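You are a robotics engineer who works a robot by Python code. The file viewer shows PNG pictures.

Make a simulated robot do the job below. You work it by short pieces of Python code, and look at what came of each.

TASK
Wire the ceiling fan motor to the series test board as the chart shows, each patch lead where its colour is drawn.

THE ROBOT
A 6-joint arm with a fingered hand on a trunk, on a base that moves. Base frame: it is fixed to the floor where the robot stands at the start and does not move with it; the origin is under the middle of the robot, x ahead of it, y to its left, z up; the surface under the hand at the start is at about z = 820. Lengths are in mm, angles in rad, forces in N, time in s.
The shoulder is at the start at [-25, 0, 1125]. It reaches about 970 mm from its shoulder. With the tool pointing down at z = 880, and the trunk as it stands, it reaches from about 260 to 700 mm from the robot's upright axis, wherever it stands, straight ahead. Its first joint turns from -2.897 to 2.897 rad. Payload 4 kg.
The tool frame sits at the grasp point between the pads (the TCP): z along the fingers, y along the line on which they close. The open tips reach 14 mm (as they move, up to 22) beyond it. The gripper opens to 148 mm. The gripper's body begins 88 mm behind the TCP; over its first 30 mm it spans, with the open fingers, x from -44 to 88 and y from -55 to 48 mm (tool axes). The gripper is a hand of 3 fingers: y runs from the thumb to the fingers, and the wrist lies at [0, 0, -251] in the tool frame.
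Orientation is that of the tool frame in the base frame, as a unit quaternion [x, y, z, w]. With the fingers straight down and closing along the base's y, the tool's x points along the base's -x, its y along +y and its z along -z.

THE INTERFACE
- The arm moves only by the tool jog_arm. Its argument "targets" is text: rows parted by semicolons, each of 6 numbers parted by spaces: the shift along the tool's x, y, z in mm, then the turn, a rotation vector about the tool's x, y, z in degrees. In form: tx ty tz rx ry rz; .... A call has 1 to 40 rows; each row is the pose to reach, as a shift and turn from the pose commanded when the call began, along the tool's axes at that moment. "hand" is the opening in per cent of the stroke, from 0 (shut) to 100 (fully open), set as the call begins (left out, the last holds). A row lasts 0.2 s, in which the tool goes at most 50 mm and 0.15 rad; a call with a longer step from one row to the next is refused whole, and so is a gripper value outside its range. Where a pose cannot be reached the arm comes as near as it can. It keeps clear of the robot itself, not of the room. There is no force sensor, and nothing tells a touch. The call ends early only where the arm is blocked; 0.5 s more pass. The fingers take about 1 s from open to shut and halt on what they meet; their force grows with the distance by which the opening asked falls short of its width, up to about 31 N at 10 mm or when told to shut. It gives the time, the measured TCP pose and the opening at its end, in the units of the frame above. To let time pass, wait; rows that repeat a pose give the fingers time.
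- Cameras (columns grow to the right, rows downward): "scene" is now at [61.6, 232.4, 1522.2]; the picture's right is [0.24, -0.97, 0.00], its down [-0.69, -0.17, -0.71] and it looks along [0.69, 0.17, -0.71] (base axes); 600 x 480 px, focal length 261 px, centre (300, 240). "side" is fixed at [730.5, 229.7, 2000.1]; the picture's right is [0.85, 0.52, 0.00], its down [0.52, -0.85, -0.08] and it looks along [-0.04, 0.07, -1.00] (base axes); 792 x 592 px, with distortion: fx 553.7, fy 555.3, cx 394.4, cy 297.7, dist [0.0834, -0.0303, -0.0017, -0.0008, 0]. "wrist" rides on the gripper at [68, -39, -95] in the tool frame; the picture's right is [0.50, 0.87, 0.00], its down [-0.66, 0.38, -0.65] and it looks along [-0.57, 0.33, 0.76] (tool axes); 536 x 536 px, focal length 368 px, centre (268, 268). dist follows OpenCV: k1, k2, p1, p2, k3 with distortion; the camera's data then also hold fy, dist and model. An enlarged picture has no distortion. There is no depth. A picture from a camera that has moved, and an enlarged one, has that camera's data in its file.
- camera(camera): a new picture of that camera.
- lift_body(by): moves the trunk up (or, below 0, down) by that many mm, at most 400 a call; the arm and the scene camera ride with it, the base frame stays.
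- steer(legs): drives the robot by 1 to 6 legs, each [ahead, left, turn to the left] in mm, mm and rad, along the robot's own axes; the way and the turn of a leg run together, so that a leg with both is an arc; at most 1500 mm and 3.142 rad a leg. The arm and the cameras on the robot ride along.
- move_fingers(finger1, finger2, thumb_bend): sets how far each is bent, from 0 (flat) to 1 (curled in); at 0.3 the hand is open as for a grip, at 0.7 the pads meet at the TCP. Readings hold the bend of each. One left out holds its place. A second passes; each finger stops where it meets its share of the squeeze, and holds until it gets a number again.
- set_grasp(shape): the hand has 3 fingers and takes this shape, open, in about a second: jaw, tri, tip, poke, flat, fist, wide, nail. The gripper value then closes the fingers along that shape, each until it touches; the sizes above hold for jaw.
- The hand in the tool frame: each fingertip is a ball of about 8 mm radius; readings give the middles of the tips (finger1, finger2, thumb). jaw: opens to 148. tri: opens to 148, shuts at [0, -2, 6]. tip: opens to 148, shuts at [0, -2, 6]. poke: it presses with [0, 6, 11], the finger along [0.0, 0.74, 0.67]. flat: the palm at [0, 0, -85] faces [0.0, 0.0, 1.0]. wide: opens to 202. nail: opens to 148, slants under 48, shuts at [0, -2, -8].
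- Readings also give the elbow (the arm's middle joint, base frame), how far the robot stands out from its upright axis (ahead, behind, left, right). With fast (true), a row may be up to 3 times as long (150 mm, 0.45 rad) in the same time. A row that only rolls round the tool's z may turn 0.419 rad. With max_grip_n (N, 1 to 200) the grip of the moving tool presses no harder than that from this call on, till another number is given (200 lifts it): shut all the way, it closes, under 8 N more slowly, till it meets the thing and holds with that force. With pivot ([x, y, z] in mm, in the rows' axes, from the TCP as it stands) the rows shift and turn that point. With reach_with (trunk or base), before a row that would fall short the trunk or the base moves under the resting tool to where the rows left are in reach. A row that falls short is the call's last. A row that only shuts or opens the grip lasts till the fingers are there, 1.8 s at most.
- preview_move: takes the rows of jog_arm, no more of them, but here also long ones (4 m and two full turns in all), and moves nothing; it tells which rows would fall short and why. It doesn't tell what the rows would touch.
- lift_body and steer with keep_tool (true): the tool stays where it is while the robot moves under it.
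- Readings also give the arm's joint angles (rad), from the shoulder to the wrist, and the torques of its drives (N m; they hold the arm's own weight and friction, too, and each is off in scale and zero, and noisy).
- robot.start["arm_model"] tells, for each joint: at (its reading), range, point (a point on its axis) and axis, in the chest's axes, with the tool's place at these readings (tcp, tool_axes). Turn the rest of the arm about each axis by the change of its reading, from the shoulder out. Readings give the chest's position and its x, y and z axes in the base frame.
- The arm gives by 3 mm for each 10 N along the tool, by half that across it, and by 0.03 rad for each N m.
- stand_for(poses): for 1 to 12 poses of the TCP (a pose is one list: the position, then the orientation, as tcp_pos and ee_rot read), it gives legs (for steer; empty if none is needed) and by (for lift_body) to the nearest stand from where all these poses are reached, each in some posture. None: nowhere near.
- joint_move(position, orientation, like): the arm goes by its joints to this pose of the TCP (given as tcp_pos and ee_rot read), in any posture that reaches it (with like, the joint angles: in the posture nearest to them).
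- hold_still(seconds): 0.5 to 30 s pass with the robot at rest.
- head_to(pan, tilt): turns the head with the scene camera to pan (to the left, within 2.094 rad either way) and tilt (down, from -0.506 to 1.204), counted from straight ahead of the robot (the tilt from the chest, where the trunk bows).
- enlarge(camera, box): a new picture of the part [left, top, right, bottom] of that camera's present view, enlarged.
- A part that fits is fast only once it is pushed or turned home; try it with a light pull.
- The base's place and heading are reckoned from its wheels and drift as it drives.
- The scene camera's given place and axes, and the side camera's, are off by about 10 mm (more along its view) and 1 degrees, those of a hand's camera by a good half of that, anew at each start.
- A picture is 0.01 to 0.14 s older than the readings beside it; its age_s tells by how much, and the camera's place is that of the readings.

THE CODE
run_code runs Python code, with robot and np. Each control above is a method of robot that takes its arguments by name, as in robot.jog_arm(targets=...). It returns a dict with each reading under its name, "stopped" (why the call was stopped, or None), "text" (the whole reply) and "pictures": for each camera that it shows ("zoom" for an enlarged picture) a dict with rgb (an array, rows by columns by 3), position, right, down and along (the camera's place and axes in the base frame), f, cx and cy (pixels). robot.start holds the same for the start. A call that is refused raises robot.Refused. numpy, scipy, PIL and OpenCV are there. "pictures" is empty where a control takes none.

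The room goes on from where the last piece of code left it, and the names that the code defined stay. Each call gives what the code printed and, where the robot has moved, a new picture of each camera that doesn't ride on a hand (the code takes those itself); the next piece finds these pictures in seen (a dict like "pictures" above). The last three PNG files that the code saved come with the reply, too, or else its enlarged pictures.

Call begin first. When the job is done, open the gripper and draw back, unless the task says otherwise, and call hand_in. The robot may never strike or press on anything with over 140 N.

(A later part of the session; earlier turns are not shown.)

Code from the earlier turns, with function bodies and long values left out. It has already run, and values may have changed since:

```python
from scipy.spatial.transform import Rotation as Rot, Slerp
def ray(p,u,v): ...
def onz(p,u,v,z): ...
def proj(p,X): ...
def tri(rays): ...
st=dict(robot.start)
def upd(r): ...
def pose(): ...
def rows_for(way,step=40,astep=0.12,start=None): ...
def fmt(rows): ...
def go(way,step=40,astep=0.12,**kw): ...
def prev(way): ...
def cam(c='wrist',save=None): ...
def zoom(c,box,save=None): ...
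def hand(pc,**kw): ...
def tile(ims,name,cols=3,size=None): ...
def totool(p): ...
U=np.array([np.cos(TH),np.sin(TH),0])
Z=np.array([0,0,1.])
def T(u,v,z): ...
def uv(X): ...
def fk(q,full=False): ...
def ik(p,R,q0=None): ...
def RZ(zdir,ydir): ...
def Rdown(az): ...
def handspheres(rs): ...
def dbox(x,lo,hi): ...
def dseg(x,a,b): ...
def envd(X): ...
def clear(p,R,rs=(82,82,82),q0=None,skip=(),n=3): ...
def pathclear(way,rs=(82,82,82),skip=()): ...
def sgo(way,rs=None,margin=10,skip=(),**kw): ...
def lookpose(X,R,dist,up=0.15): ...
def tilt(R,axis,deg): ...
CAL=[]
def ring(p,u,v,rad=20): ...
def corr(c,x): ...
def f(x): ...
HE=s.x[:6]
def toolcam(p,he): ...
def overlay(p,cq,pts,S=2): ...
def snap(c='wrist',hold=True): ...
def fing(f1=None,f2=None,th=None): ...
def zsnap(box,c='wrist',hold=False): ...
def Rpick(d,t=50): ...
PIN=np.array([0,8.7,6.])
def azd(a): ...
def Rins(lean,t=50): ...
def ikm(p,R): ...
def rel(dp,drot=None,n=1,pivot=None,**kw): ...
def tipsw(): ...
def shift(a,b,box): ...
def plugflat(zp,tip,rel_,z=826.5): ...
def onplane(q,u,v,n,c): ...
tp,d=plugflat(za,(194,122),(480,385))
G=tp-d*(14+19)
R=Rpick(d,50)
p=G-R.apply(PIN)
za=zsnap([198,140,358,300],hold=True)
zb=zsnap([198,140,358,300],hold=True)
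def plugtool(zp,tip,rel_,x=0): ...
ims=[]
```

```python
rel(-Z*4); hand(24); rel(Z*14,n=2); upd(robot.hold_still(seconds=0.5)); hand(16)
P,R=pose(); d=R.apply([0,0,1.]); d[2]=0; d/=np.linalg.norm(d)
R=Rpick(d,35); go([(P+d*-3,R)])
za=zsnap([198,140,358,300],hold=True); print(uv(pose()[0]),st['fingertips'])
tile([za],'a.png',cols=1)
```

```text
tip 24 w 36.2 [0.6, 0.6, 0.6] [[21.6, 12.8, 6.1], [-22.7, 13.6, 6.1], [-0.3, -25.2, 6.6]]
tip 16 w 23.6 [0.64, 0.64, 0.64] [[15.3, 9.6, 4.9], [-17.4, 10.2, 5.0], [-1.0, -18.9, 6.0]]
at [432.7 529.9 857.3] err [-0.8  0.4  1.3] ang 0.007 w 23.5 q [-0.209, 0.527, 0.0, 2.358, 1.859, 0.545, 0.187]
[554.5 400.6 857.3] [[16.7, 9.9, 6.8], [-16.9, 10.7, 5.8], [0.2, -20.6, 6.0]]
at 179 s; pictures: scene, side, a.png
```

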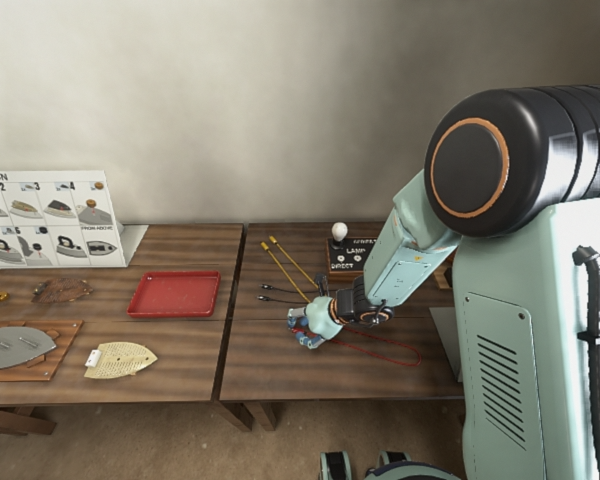

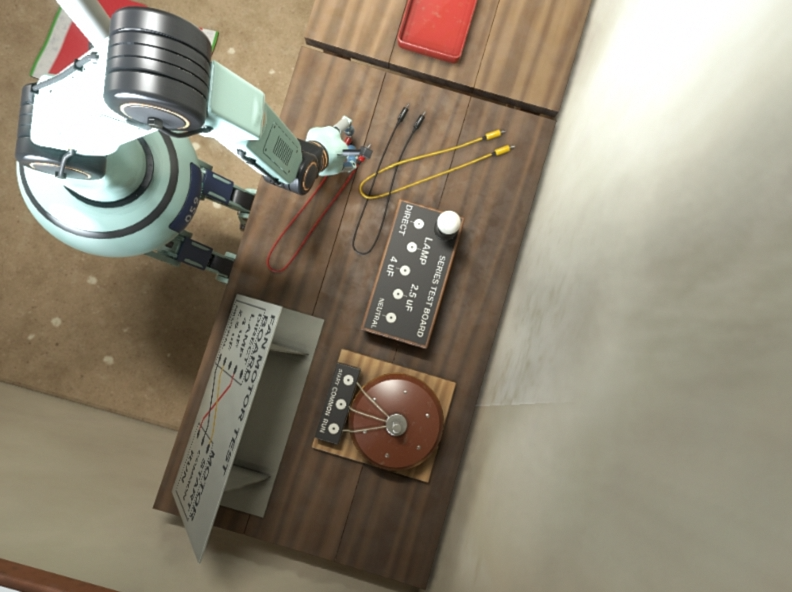

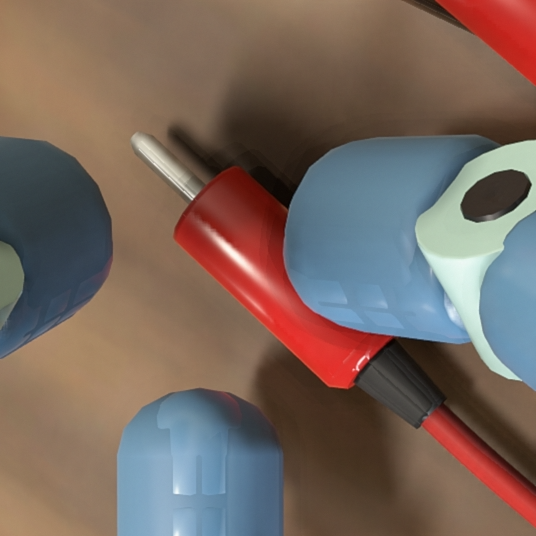

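```python
tp,d=plugflat(za,(135,136),(432,414))
G=tp-d*(14+24); R=Rpick(d,35); p=G-R.apply(PIN); p[2]=848
go([(p,R)]); ims=[]
rel(-Z*(pose()[0][2]-839),n=2); ims.append(zsnap([198,140,358,300],hold=True)); print(uv(pose()[0]),st['fingertips'],tipsw()[:,2])
rel(-Z*3.5); ims.append(zsnap([198,140,358,300],hold=True)); print(uv(pose()[0]),st['fingertips'],tipsw()[:,2])
hand(0,max_grip_n=7); ims.append(zsnap([198,140,358,300],hold=True)); print(uv(pose()[0]),st['fingertips'],tipsw()[:,2],st['grip_width'])
rel(Z*12,n=3); ims.append(zsnap([198,140,358,300],hold=True)); print(uv(pose()[0]),st['fingertips'],tipsw()[:,2],st['grip_width'])
tile(ims,'a.png',cols=2)
```

```text
tip [564.2 431.8 826.5] len 53.3 az 76.0
at [435.  527.2 846.7] err [ 0.2 -1.2 -1.3] ang 0.006 w 23.5 q [-0.202, 0.555, 0.0, 2.344, 1.859, 0.55, 0.178]
[556.6 399.5 840.2] [[17.4, 9.5, 6.4], [-16.8, 9.4, 6.5], [0.2, -20.6, 6.0]] [829.4 829.5 847.2]
[555.2 398.1 839.7] [[16.9, 8.2, 5.3], [-16.2, 8.2, 5.0], [0.2, -20.6, 6.0]] [830.6 830.9 846.7]
tip 0 w 10.9 [0.67, 0.68, 0.67] [[12.4, 5.7, 5.6], [-11.9, 5.6, 4.9], [0.4, -12.4, 5.4]]
[554.5 396.8 837.7] [[12.4, 5.7, 5.6], [-11.9, 5.6, 4.9], [0.3, -12.2, 4.8]] [829.8 830.5 840.8] 10.8
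[556.7 399.6 847.5] [[10.7, 4.3, 4.3], [-9.6, 3.0, 4.6], [-0.4, -7.0, 3.0]] [841.5 842.  849.1] 9.6
at 187 s; pictures: scene, side, a.png
```

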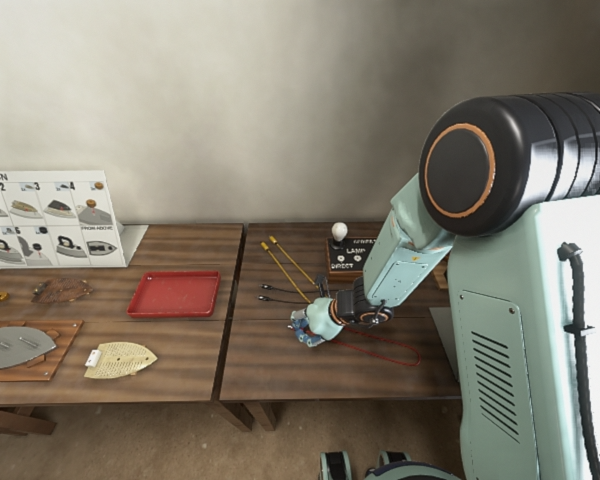

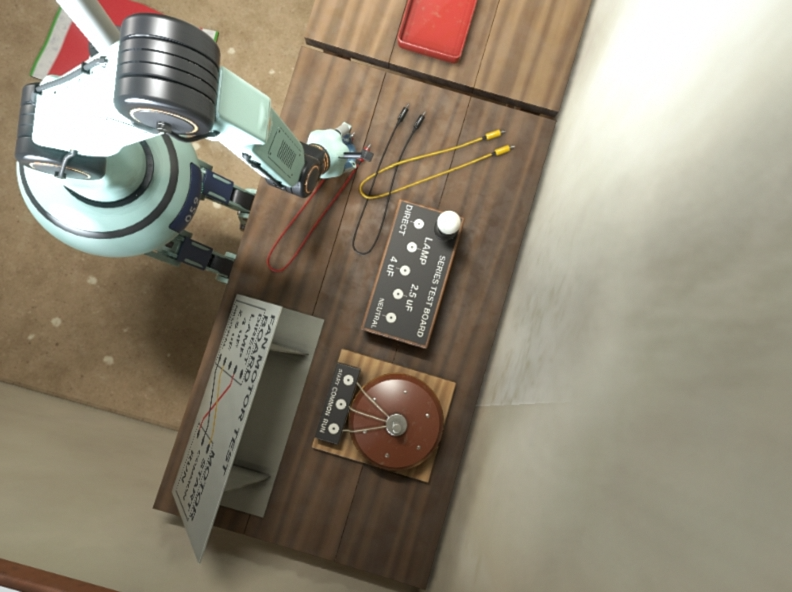

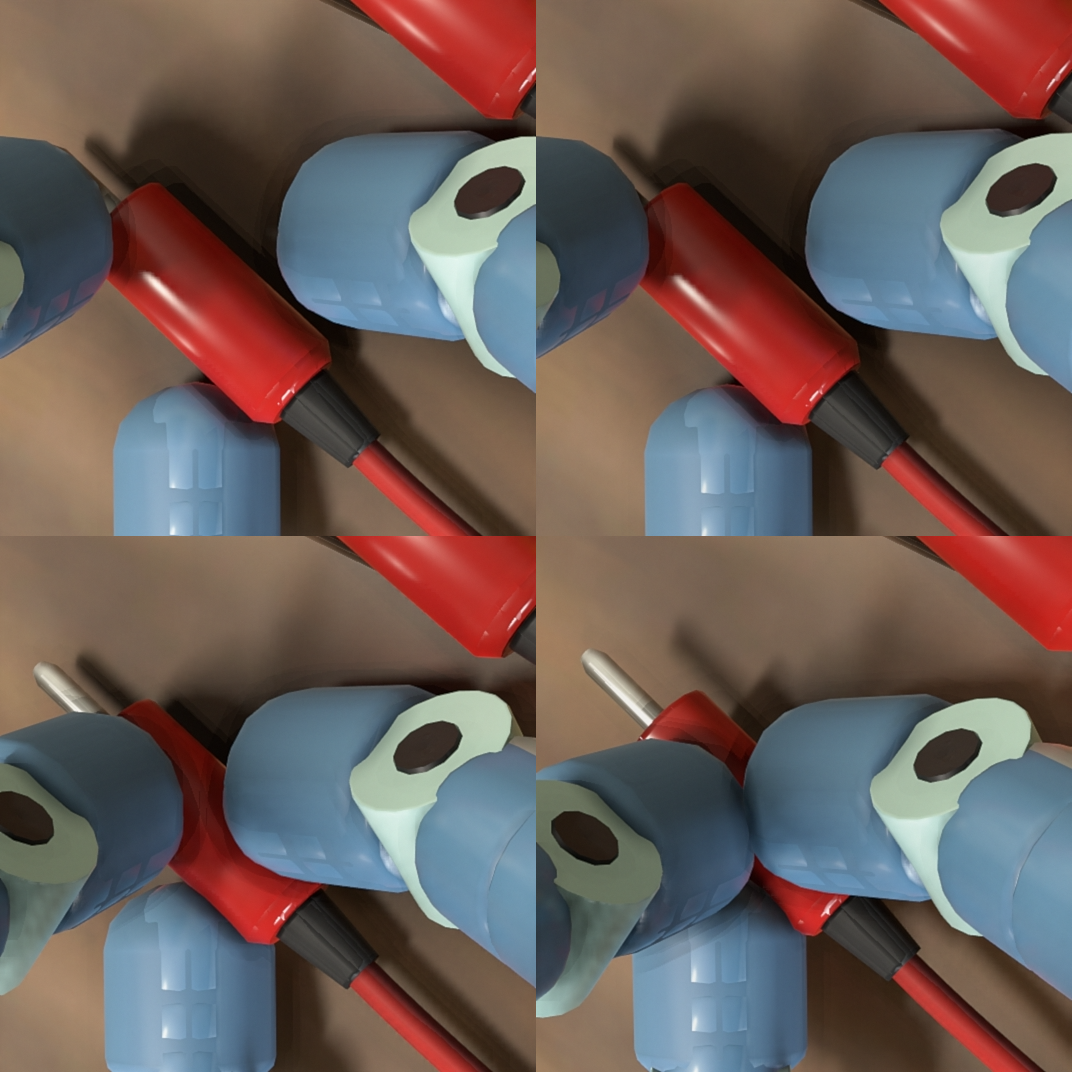

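```python
plugtool(ims[2],(38,130),(364,437),0.2);plugtool(ims[3],(50,117),(368,428),0.5)
rel(-Z*7); hand(24); rel(Z*16,n=2); upd(robot.hold_still(seconds=0.5)); hand(16)
P,R=pose(); d=R.apply([0,0,1.]); d[2]=0; d/=np.linalg.norm(d)
R=Rpick(d,45); go([(P+d*3,R)])
za=zsnap([198,140,358,300],hold=True); print(uv(pose()[0]),st['fingertips'])
tile([za],'a.png',cols=1)
```

```text
tip [  0.2 -22.9  29.4] len 54.0 lean 55.0 pinch from tip 37.2 axis below fingers 3.4 below thumb 14.0
tip [  0.5 -21.9  33.2] len 54.9 lean 52.7 pinch from tip 37.7 axis below fingers 7.4 below thumb 15.0
tip 24 w 35.9 [0.61, 0.61, 0.6] [[20.1, 12.3, 4.6], [-20.4, 12.1, 5.2], [0.2, -26.0, 6.2]]
tip 16 w 24.3 [0.68, 0.68, 0.63] [[11.8, 6.5, 3.4], [-12.1, 7.0, 4.1], [-0.1, -17.9, 4.3]]
at [436.8 530.3 855.8] err [ 1.4 -0.6 -0.9] ang 0.004 w 23.5 q [-0.12, 0.602, 0.0, 2.368, 1.897, 0.756, 0.044]
[558.4 400.2 855.8] [[17.0, 10.0, 5.8], [-16.4, 9.8, 5.6], [0.1, -20.1, 6.4]]
at 194 s; pictures: scene, side, a.png
```

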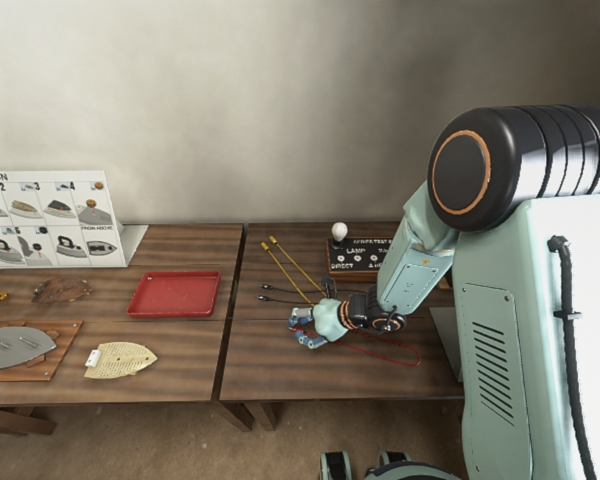

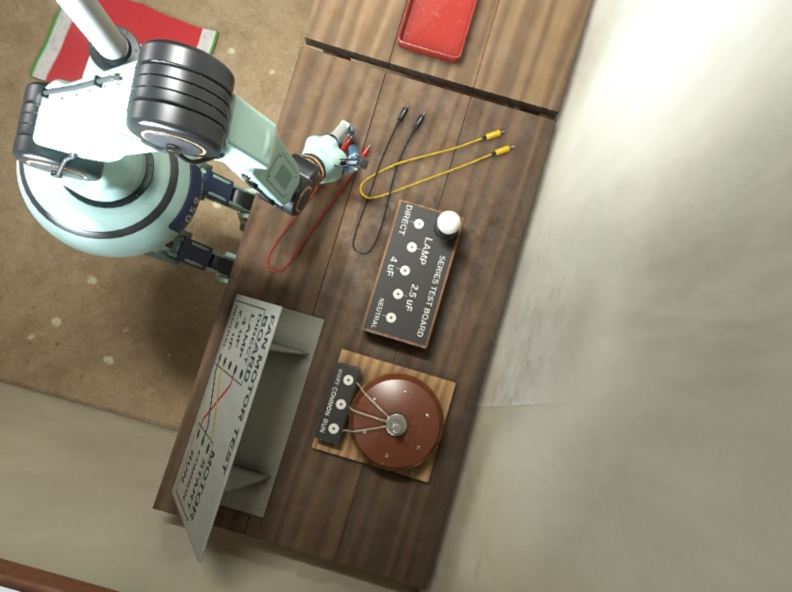

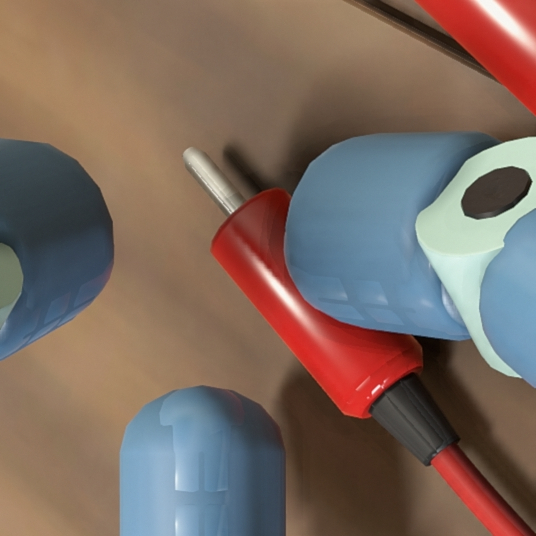

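```python
tp,d=plugflat(za,(188,152),(445,452))
G=tp-d*(14+22); R=Rpick(d,45); p=G-R.apply(PIN); p[2]=848
go([(p,R)]); ims=[]
rel(-Z*(pose()[0][2]-836.5),n=3); ims.append(zsnap([198,140,358,300],hold=True)); print(uv(pose()[0]),st['fingertips'],tipsw()[:,2])
hand(6,max_grip_n=7); ims.append(zsnap([198,140,358,300],hold=True)); print(uv(pose()[0]),st['fingertips'],tipsw()[:,2],st['grip_width'])
rel(Z*12,n=3); ims.append(zsnap([198,140,358,300],hold=True)); print(uv(pose()[0]),st['fingertips'],tipsw()[:,2],st['grip_width'])
upd(robot.hold_still(seconds=2)); ims.append(zsnap([198,140,358,300],hold=True)); print(uv(pose()[0]),st['fingertips'],tipsw()[:,2],st['grip_width'])
tile(ims,'a.png',cols=2)
```

```text
tip [565.9 432.9 826.5] len 53.3 az 74.2
at [432.8 532.  850.3] err [-2.3  1.9  2.3] ang 0.006 w 23.5 q [-0.129, 0.623, 0.0, 2.381, 1.963, 0.764, 0.0]
[556.2 401.  837.5] [[16.5, 7.5, 5.5], [-17.7, 8.3, 4.8], [0.1, -20.1, 6.4]] [828.4 828.2 847.2]
tip 6 w 13.6 [0.68, 0.68, 0.67] [[11.9, 4.4, 5.0], [-12.5, 3.9, 4.6], [-0.6, -10.3, 4.0]]
[556.  399.8 835.7] [[11.9, 4.4, 5.0], [-12.5, 3.9, 4.6], [-0.2, -10.6, 3.4]] [829.1 829.6 840.8] 14.6
[555.7 401.5 846.9] [[11.9, 4.4, 5.0], [-12.5, 3.9, 4.6], [-0.2, -10.6, 3.4]] [840.3 840.8 852. ] 13.9
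[555.7 401.5 846.8] [[12.4, 4.2, 3.9], [-12.2, 3.8, 3.6], [-0.2, -10.6, 3.4]] [841.1 841.5 851.9] 15.3
at 202 s; pictures: scene, side, a.png
```

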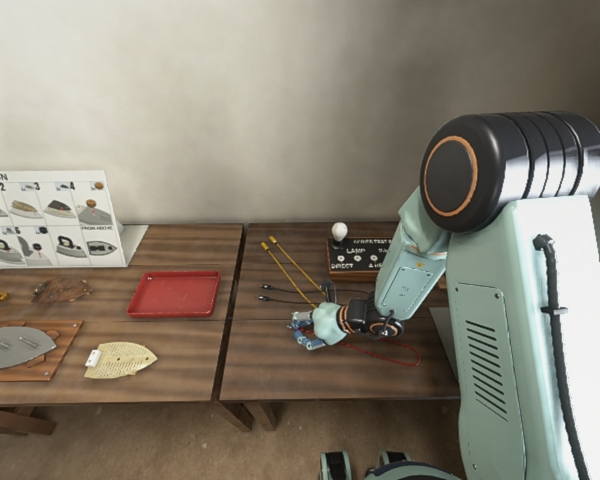

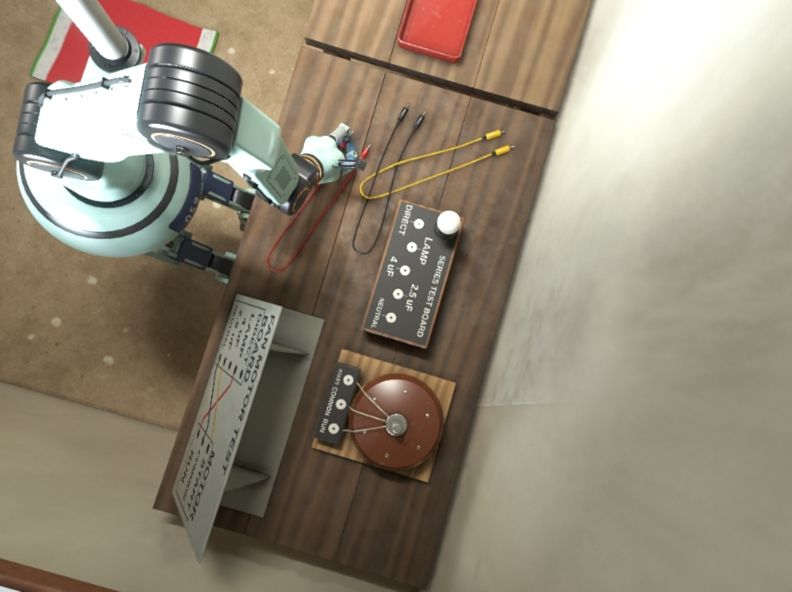

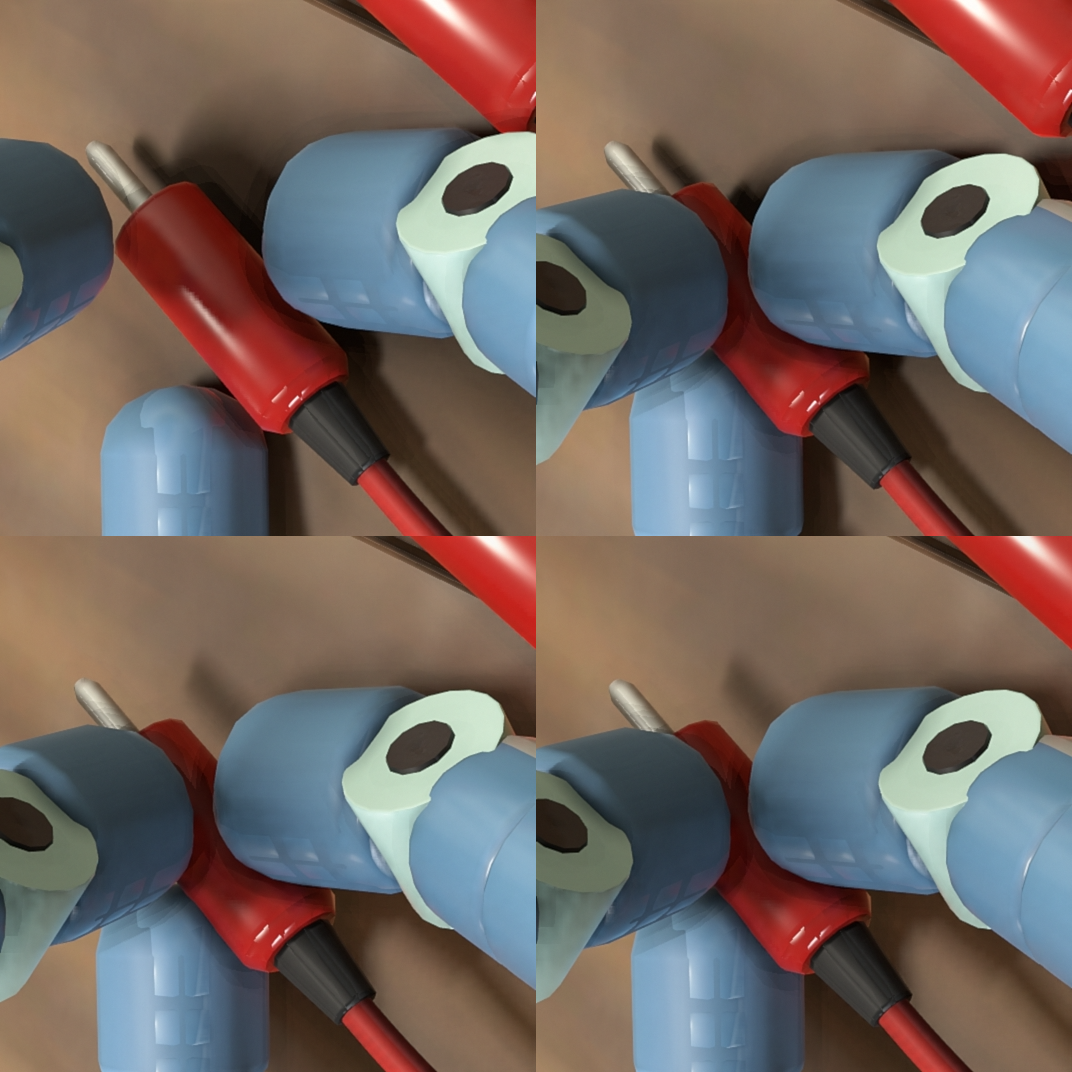

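```python
plugtool(ims[3],(79,147),(358,473),0.0)
P,R=pose()
sgo([(P+Z*50,R)],margin=-5,step=15)
R1=Rpick(azd(50),25); R2=Rpick(azd(0),0)
sgo([(T(580,300,930),R1),(T(660,130,925),R2)],margin=15,step=20,astep=0.08)
za=zsnap([188,120,368,300],hold=True); w=snap(hold=False); print(st['fingertips'],st['grip_width'])
tile([za,w],'a.png',cols=2)
```

```text
tip [ -0.  -17.5  30.5] len 53.7 lean 44.1 pinch from tip 34.2 axis below fingers 3.2 below thumb 14.0
check ((60.0, 'tip', 'table'), np.float64(0.0), np.float64(0.17), [-0.13, 0.47, 0.0, 2.41, 1.85, 0.73, 0.16])
at [432.5 530.1 897.4] err [-1.3 -0.8  0.6] ang 0.005 w 14.5 q [-0.131, 0.468, 0.0, 2.416, 1.845, 0.724, 0.164]
check ((46.5, 'dj', 'board'), np.float64(0.0), np.float64(0.69), [0.12, 0.43, 0.0, 1.9, 0.03, 0.68, 3.0])
at [605.1 294.8 923.1] err [ 0.7 -0.5 -1.9] ang 0.003 w 14.0 q [0.126, 0.433, 0.0, 1.904, 0.03, 0.672, 2.988]
[[12.1, 4.3, 4.8], [-11.8, 3.6, 3.7], [-0.4, -9.1, 3.3]] 14.1
at 208 s; pictures: scene, side, a.png
```

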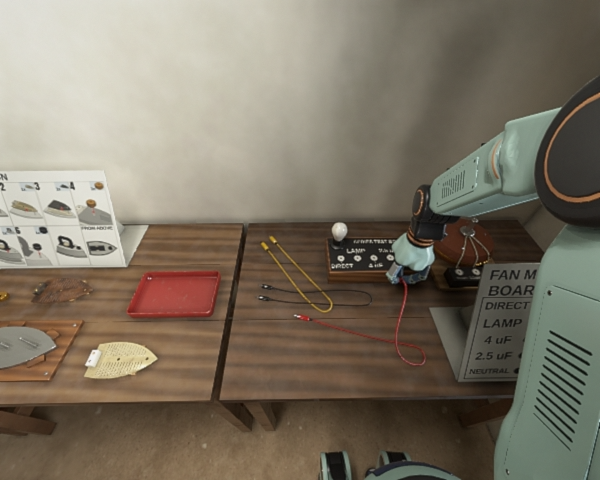

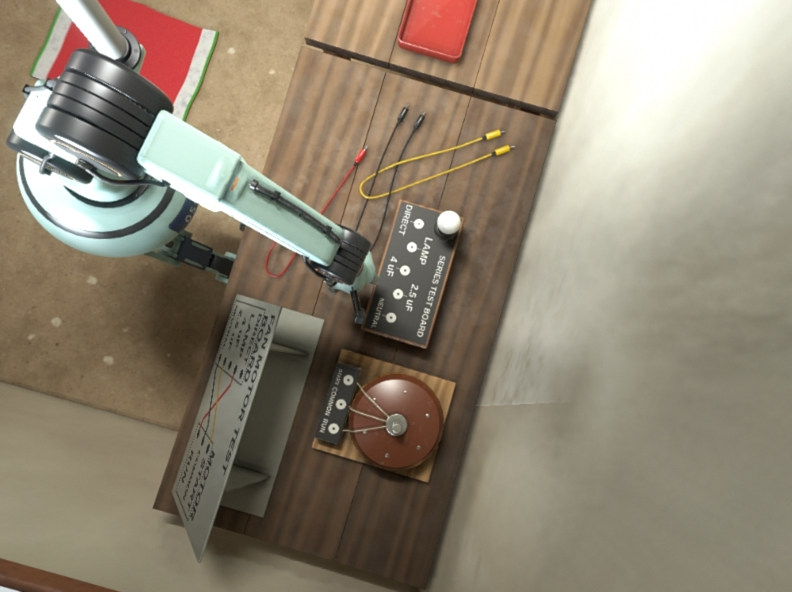

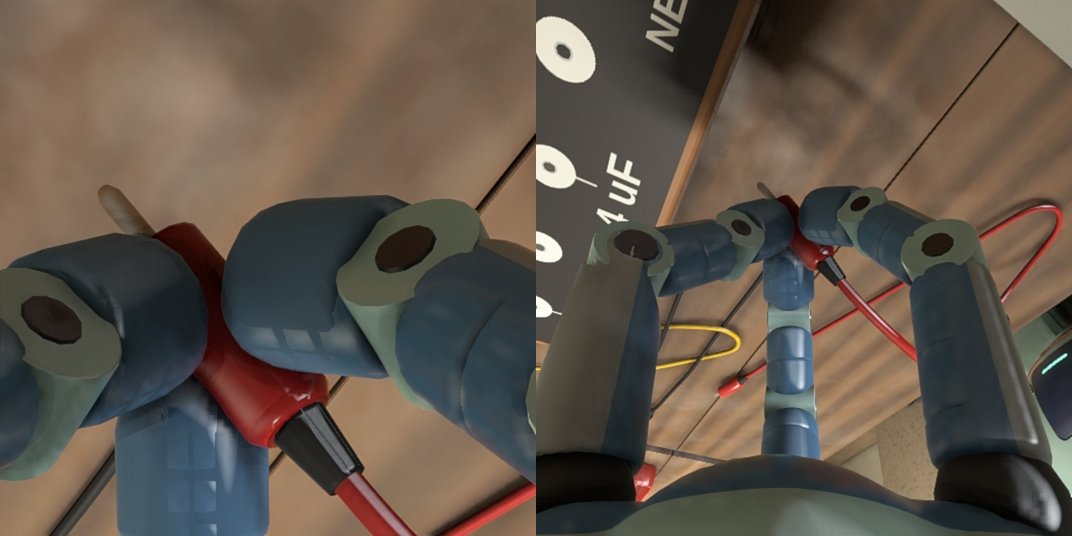

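```python
a,dd=plugtool(za,(103,188),(348,483),0.1)
q=corr(w,HE)
for px in [(223,5),(180,113),(138,220)]: print(uv(onz(q,*px,880)))
for c,pts in [(CAL[0],[(80,166),(428,160)]),(CAL[3],[(403,69),(103,234)])]:
    print([uv(onz(corr(c,HE),*px,880)) for px in pts])
P,R=pose(); print('tip',uv(P+R.apply(a)))
zb=zsnap([0,0,250,250]); tile([zb],'a.png',cols=1)
```

```text
tip [  0.1 -17.1  31.3] len 54.5 lean 42.7 pinch from tip 34.2 axis below fingers 2.9 below thumb 13.1
[705.6  77.7 880. ]
[705.3 117.2 880. ]
[704.7 174.2 880. ]
[array([711. ,  37.4, 880. ]), array([705.9, 312.5, 880. ])]
[array([705. , 309.6, 880. ]), array([703.8,  36.9, 880. ])]
tip [678.3 129.5 891.8]
at 208 s; pictures: a.png
```

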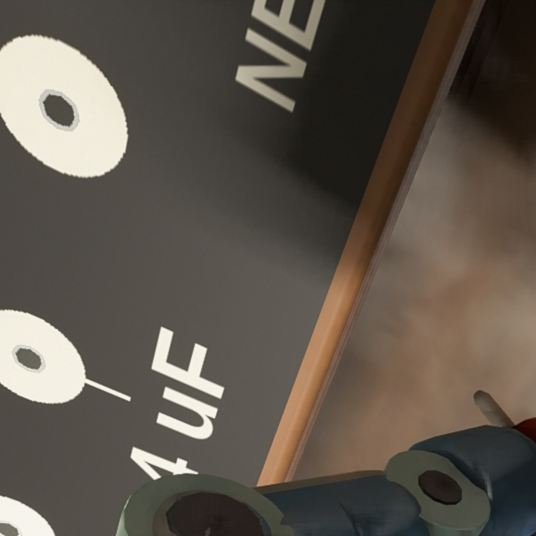

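```python
R2=Rpick(azd(0),0)
go([(T(680,100,915),R2),(T(680,100,902.3),R2)],step=12)
ims=[]
L=34.2; ph0=np.radians(42.7)
def arc(ph): ph=np.radians(ph); return T(686.4+L*(np.sin(ph0)-np.sin(ph)),100,902.3+L*(np.cos(ph)-np.cos(ph0)))
cur=pose()[0]
for ph in [42.7,36,28,20]:
    nx=arc(ph); rel(nx-cur,n=3); cur=nx
    ims.append(zsnap([188,120,368,300],hold=True)); print(uv(pose()[0]),st['fingertips'],st['grip_width'],st['joint angles'][6])
tile(ims,'a.png',cols=2)
```

```text
at [630.7 272.4 902.4] err [-0.7  0.9  0.1] ang 0.006 w 14.1 q [0.176, 0.517, 0.0, 1.824, 0.04, 0.67, 2.927]
[686.9  98.5 901.3] [[11.7, 4.3, 5.2], [-12.6, 4.4, 3.9], [-0.3, -9.6, 3.2]] 14.7 2.93
[689.7  99.2 904.9] [[11.6, 3.7, 5.0], [-12.1, 4.3, 4.8], [-0.3, -9.6, 3.2]] 13.2 2.934
[693.1  99.7 906.7] [[11.6, 3.7, 5.0], [-12.1, 4.3, 4.8], [0.0, -8.5, 3.1]] 13.1 2.936
[698.1  99.9 909.4] [[12.4, 4.3, 3.8], [-12.1, 4.3, 4.8], [0.0, -8.5, 3.1]] 13.1 2.937
at 215 s; pictures: scene, side, a.png
```

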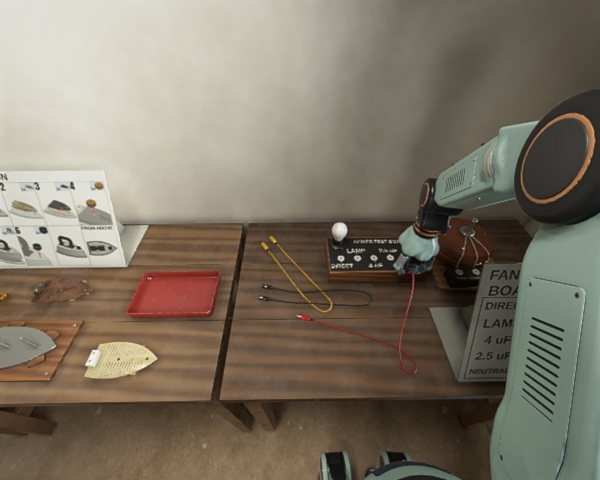

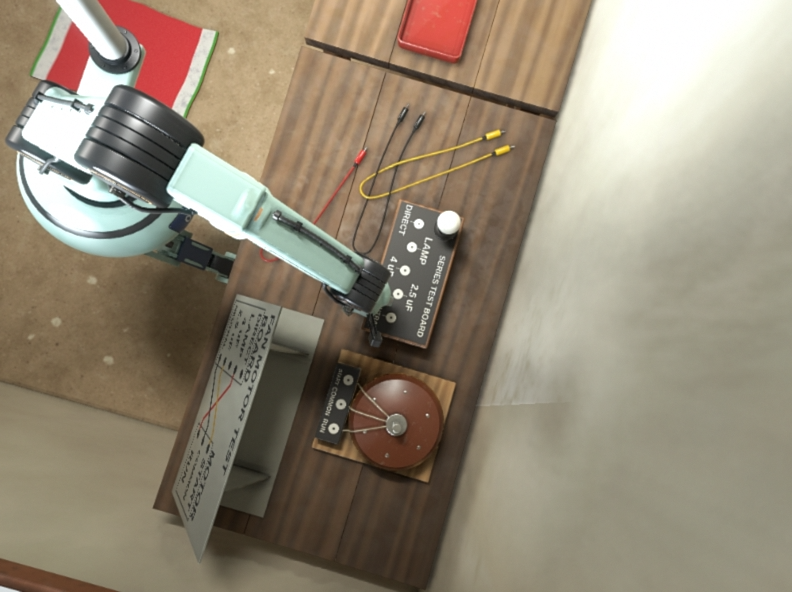

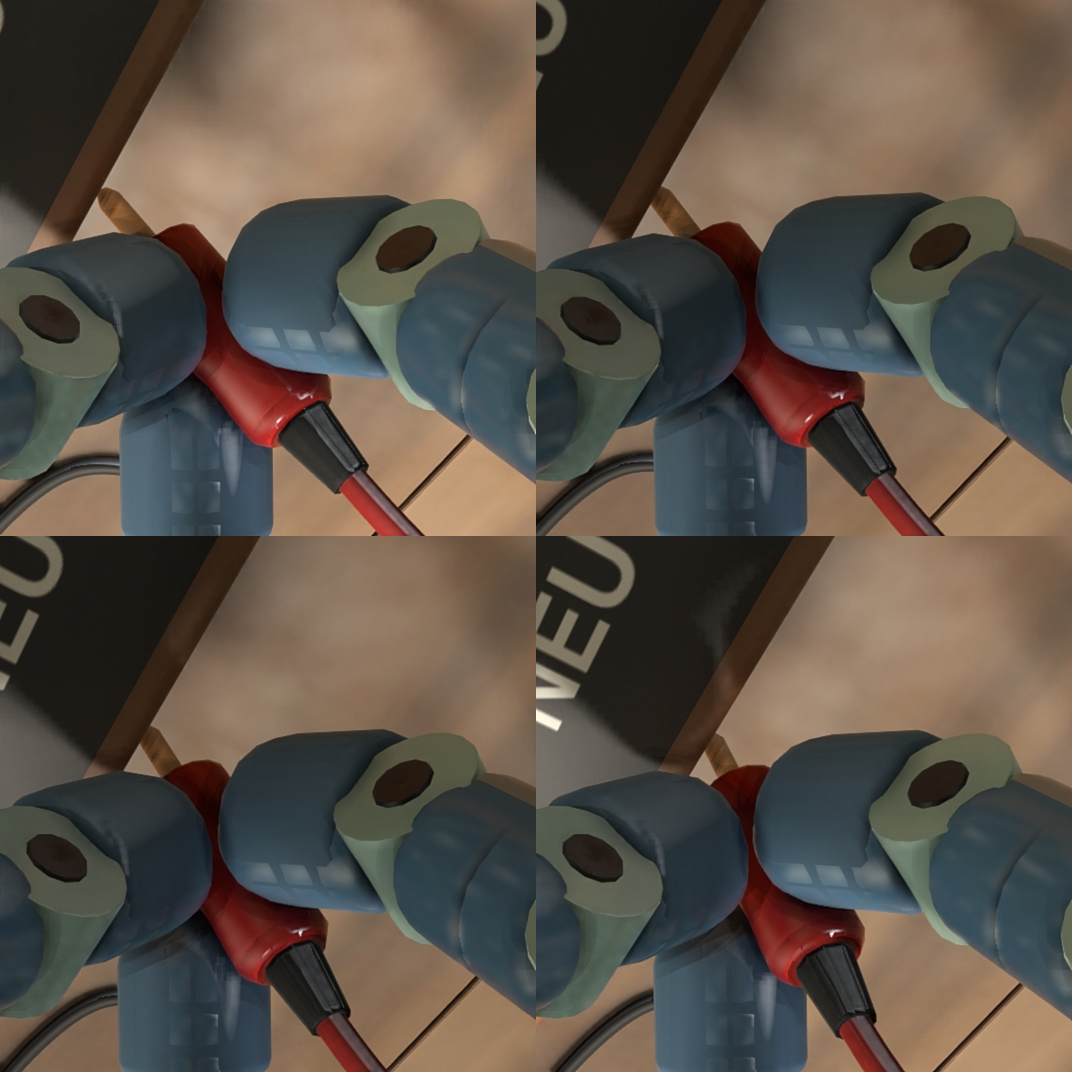

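```python
plugtool(ims[3],(176,196),(320,490),0.1)
nx=arc(14); rel(nx-cur,n=3); cur=nx
za=zsnap([208,140,328,260],hold=True); print(st['fingertips'],st['grip_width'])
rel(-U*8,n=2); zb=zsnap([188,120,368,300],hold=True);zc=zsnap([218,160,298,240]); print(st['fingertips'],st['grip_width'])
tile([za,zb,zc],'a.png',cols=3)
```

```text
tip [ 0.1 -5.9 39.2] len 55.7 lean 22.6 pinch from tip 36.1 axis below fingers 3.9 below thumb 16.2
[[9.7, 6.2, 5.2], [-11.0, 6.6, 5.5], [-0.2, -11.9, 5.8]] 9.6
[[11.2, 5.6, 5.8], [-11.0, 6.6, 5.5], [-0.3, -12.4, 6.6]] 9.6
at 219 s; pictures: scene, side, a.png
```

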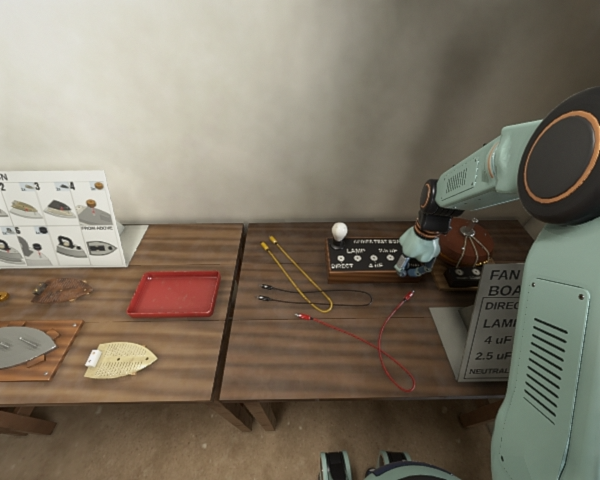

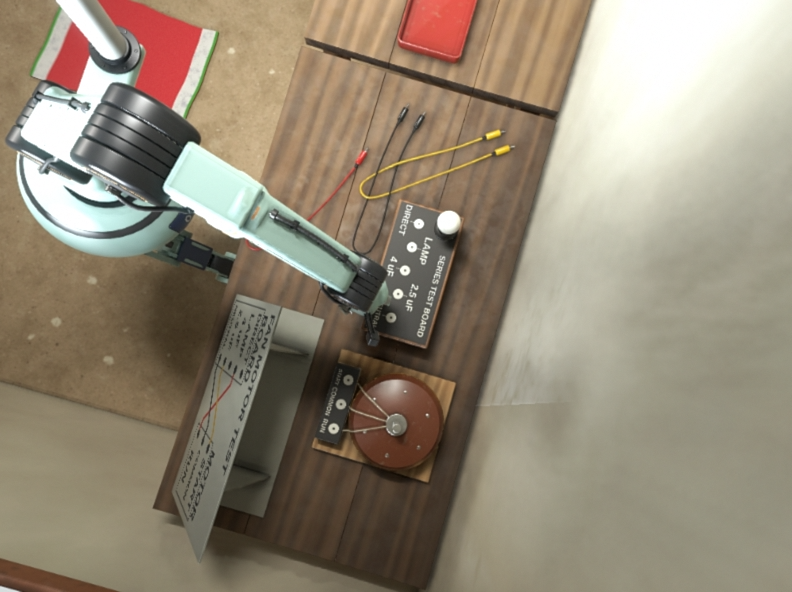

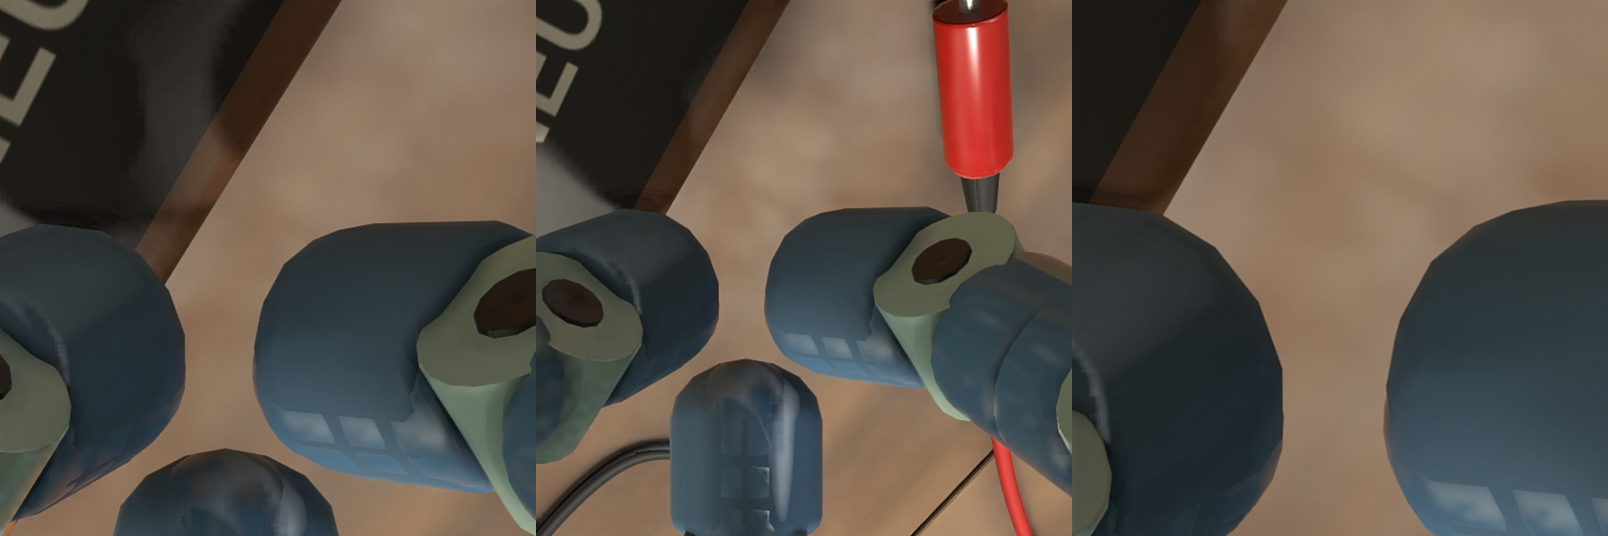

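```python
QA=Rot.identity(); QB=Rot.from_matrix(np.c_[[-.5,.8660254,0],[-.8660254,-.5,0],[0,0,1]]); Q=QB
def vt(): # tips in the virtual frame: +x finger, -x finger, top finger
    t=Q.inv().apply(np.array(st['fingertips'])); return (t if Q is QA else t[[1,2,0]]).round(1).tolist()
def plugtool(zp,tip,rel_,x=None):
    t=Q.inv().apply(zp['tips']); t=t if Q is QA else t[[1,2,0]]; m=(t[0]+t[1])/2
    if x is None: x=m[0]
    q=toolcam(zp,HE); n=Q.apply([1.,0,0]); a=Q.inv().apply(onplane(q,*tip,n,x)); b=Q.inv().apply(onplane(q,*rel_,n,x)); L=np.linalg.norm(a-b); d=(a-b)/L
    n=np.array([0,d[2],-d[1]])
    print('tip',a,'len',round(L,1),'lean',round(np.degrees(np.arctan2(-d[1],d[2])),1),'pinch from tip',round((a-m)@d,1),'axis below fingers',round((a-m)@n,1),'below top',round((a-t[2])@n,1))
    return a,d
P,R=pose(); hand(16)
sgo([(P+Z*60-U*20,R),(T(620,200,980),Rdown(-110)),(T(600,300,970),Rdown(-40))],margin=15)
d=azd(72); R=Rpick(d,45)*Q.inv(); p=T(581,388,860)
sgo([(p+Z*40,R),(p,R)],margin=15)
w=snap(); za=zsnap([158,140,318,300]); tile([w,za],'a.png',cols=2)
```

```text
tip 16 w 23.9 [0.64, 0.64, 0.64] [[16.8, 9.8, 6.0], [-16.6, 10.0, 6.1], [0.0, -18.8, 5.8]]
check ((61.9, 'body', 'chart'), np.float64(0.0), np.float64(0.19), [-0.28, 0.25, 0.0, 2.05, -0.06, 0.71, -0.03])
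at [501.8 444.8 967.2] err [-0.9  0.6 -2.8] ang 0.009 w 24.2 q [-0.278, 0.255, 0.0, 2.061, -0.063, 0.695, -0.03]
check ((20.9, 'tip', 'table'), np.float64(0.0), np.float64(0.81), [-0.09, 0.6, 0.0, 2.34, 1.9, 0.75, -2.0])
Traceback (most recent call last):
  File "code44", line 15, in <module>
    sgo([(p+Z*40,R),(p,R)],margin=15)
    ~~~^^^^^^^^^^^^^^^^^^^^^^^^^^^^^^
  File "code9", line 47, in sgo
    assert c[0][0]>margin and c[1]<0.003 and c[2]<0.7,'unsafe'
           ^^^^^^^^^^^^^^^^^^^^^^^^^^^^^^^^^^^^^^^^^^
AssertionError: unsafe
at 226 s; pictures: scene, side
```

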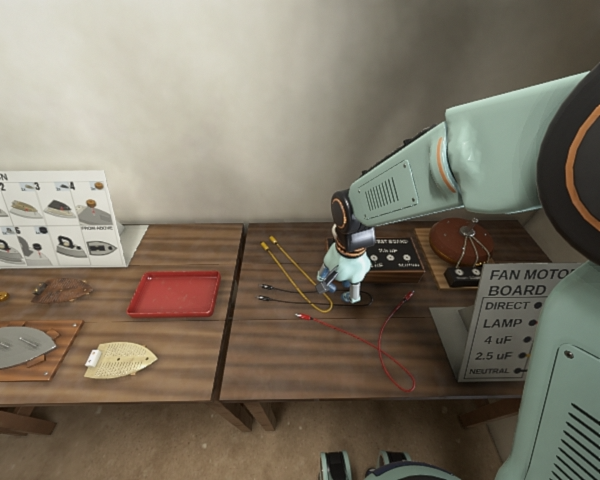

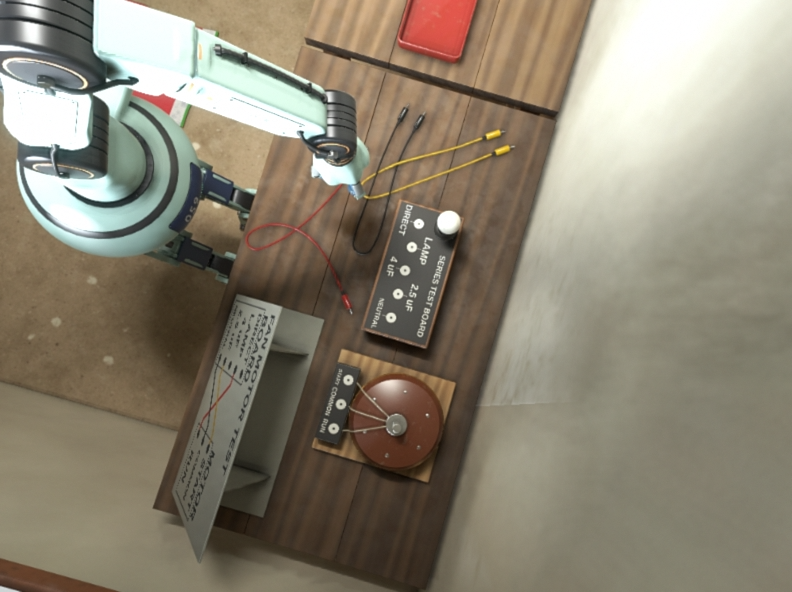

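```python
def sgo(way,rs=None,margin=10,skip=(),jump=1.0,**kw):
    if rs is None: rs=[np.hypot(t[0],t[1]) for t in st['fingertips']]
    c=pathclear(way,rs,skip); print('check',c)
    assert c[0][0]>margin and c[1]<0.003 and c[2]<jump,'unsafe'
    return go(way,**kw)
sgo([(p+Z*40,R),(p,R)],margin=15,step=20,astep=0.06)
w=snap(); za=zsnap([158,140,318,300]); tile([w,za],'a.png',cols=2)
```

```text
check ((20.9, 'tip', 'table'), np.float64(0.0), np.float64(0.81), [-0.09, 0.6, 0.0, 2.34, 1.9, 0.75, -2.0])
at [462.3 523.6 860.1] err [ 0.6 -0.7  0.1] ang 0.008 w 24.2 q [-0.086, 0.593, 0.0, 2.337, 1.887, 0.747, -1.983]
at 230 s; pictures: scene, side, a.png
```

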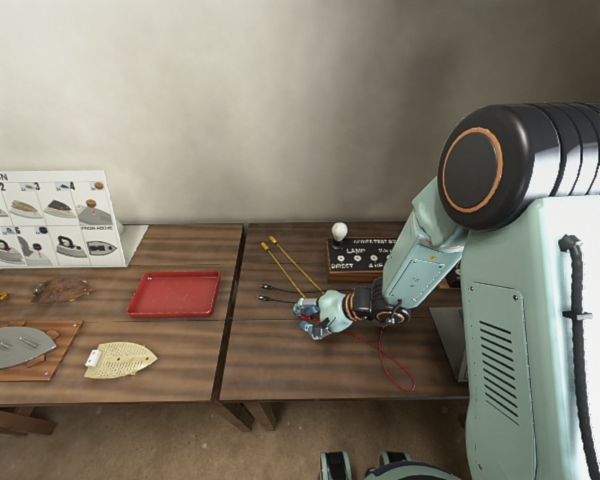

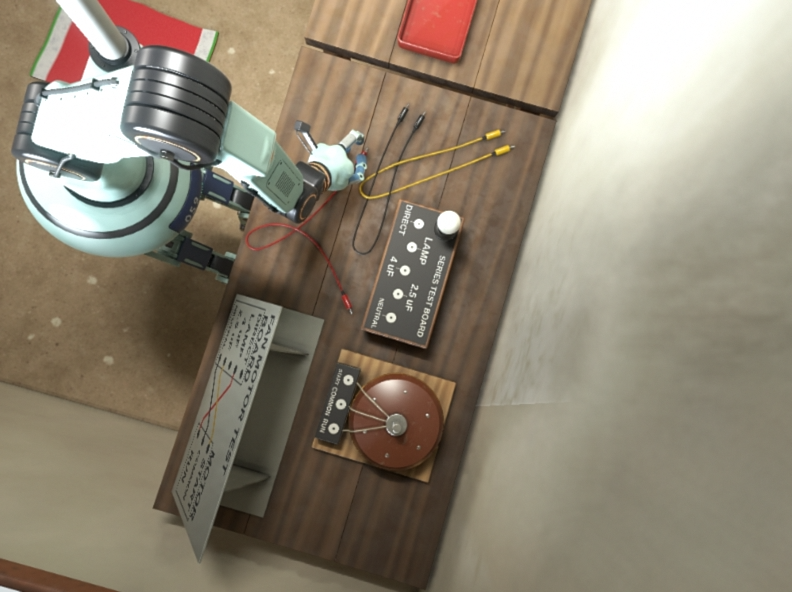

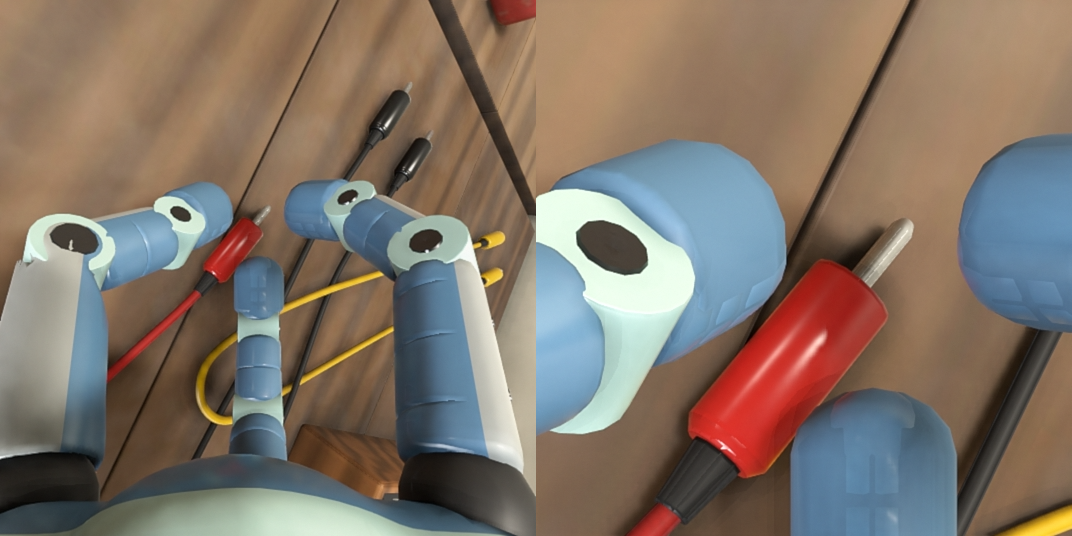

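```python
BX=[178,130,338,290]
def pr(): print(uv(pose()[0]),vt(),tipsw()[:,2],st['grip_width'])
tp,d=plugflat(za,(372,222),(133,513))
G=tp-d*(14+22); Rv=Rpick(d,45); R=Rv*Q.inv(); p=G-Rv.apply(PIN); p[2]=848
go([(p,R)]); ims=[]
ims.append(zsnap(BX,hold=True)); pr()
rel(-Z*11.5,n=3); ims.append(zsnap(BX,hold=True)); pr()
tile(ims,'a.png',cols=2)
```

```text
tip [603.7 412.9 826.5] len 53.2 az 74.1
at [476.4 520.8 848.1] err [-0.2  0.3  0.1] ang 0.004 w 24.2 q [-0.058, 0.642, 0.0, 2.274, 1.815, 0.754, -1.969]
[593.9 381.  848.1] [[17.0, 9.4, 6.1], [-16.3, 9.4, 5.8], [0.1, -20.7, 5.9]] [858.6 837.1 837.4] 24.2
[593.9 381.5 840.2] [[17.0, 9.4, 6.1], [-16.2, 8.8, 4.9], [0.1, -20.7, 5.9]] [850.6 829.2 830.6] 24.0
at 233 s; pictures: scene, side, a.png
```

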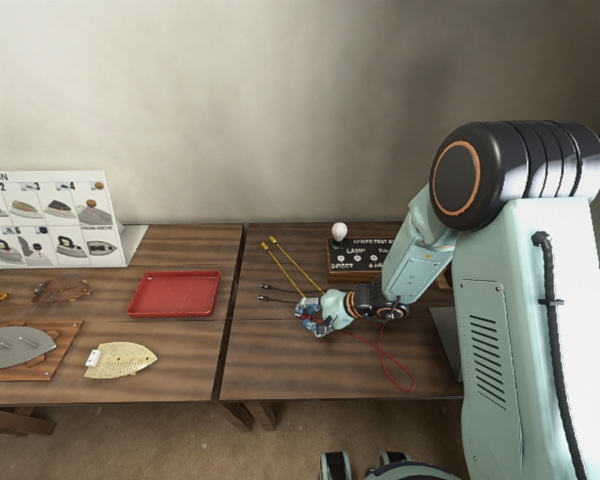

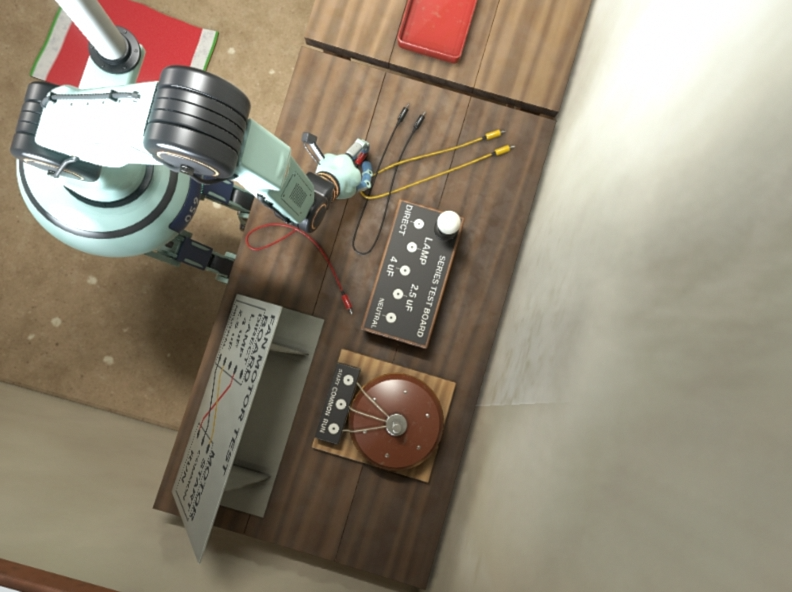

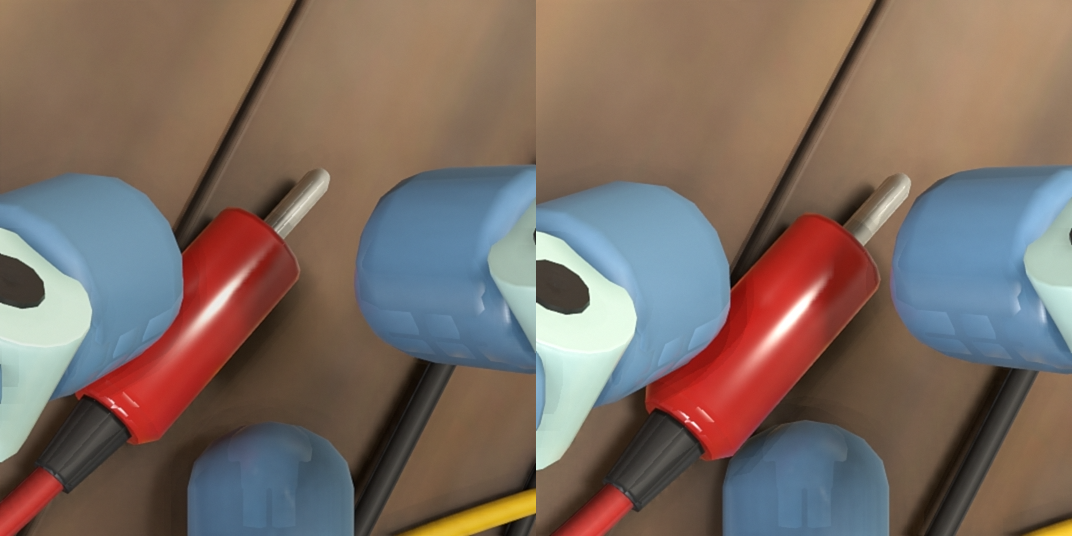

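```python
ims=[]
hand(6,max_grip_n=7); ims.append(zsnap(BX,hold=True)); pr()
rel(Z*14,n=3); ims.append(zsnap(BX,hold=True)); pr()
tile(ims,'a.png',cols=2)
```

```text
tip 6 w 14.5 [0.68, 0.66, 0.66] [[10.4, 6.1, 5.3], [-12.8, 8.0, 6.3], [0.2, -13.3, 5.1]]
[594.6 379.9 838.5] [[13.3, 7.1, 6.3], [-11.6, 6.5, 5.1], [-0.4, -10.3, 4.9]] [842.2 829.1 830.3] 13.2
[595.3 380.4 852. ] [[13.3, 7.1, 6.3], [-11.4, 6.2, 6.8], [0.6, -11.1, 4.1]] [856.9 842.6 842.8] 12.8
at 236 s; pictures: scene, side, a.png
```

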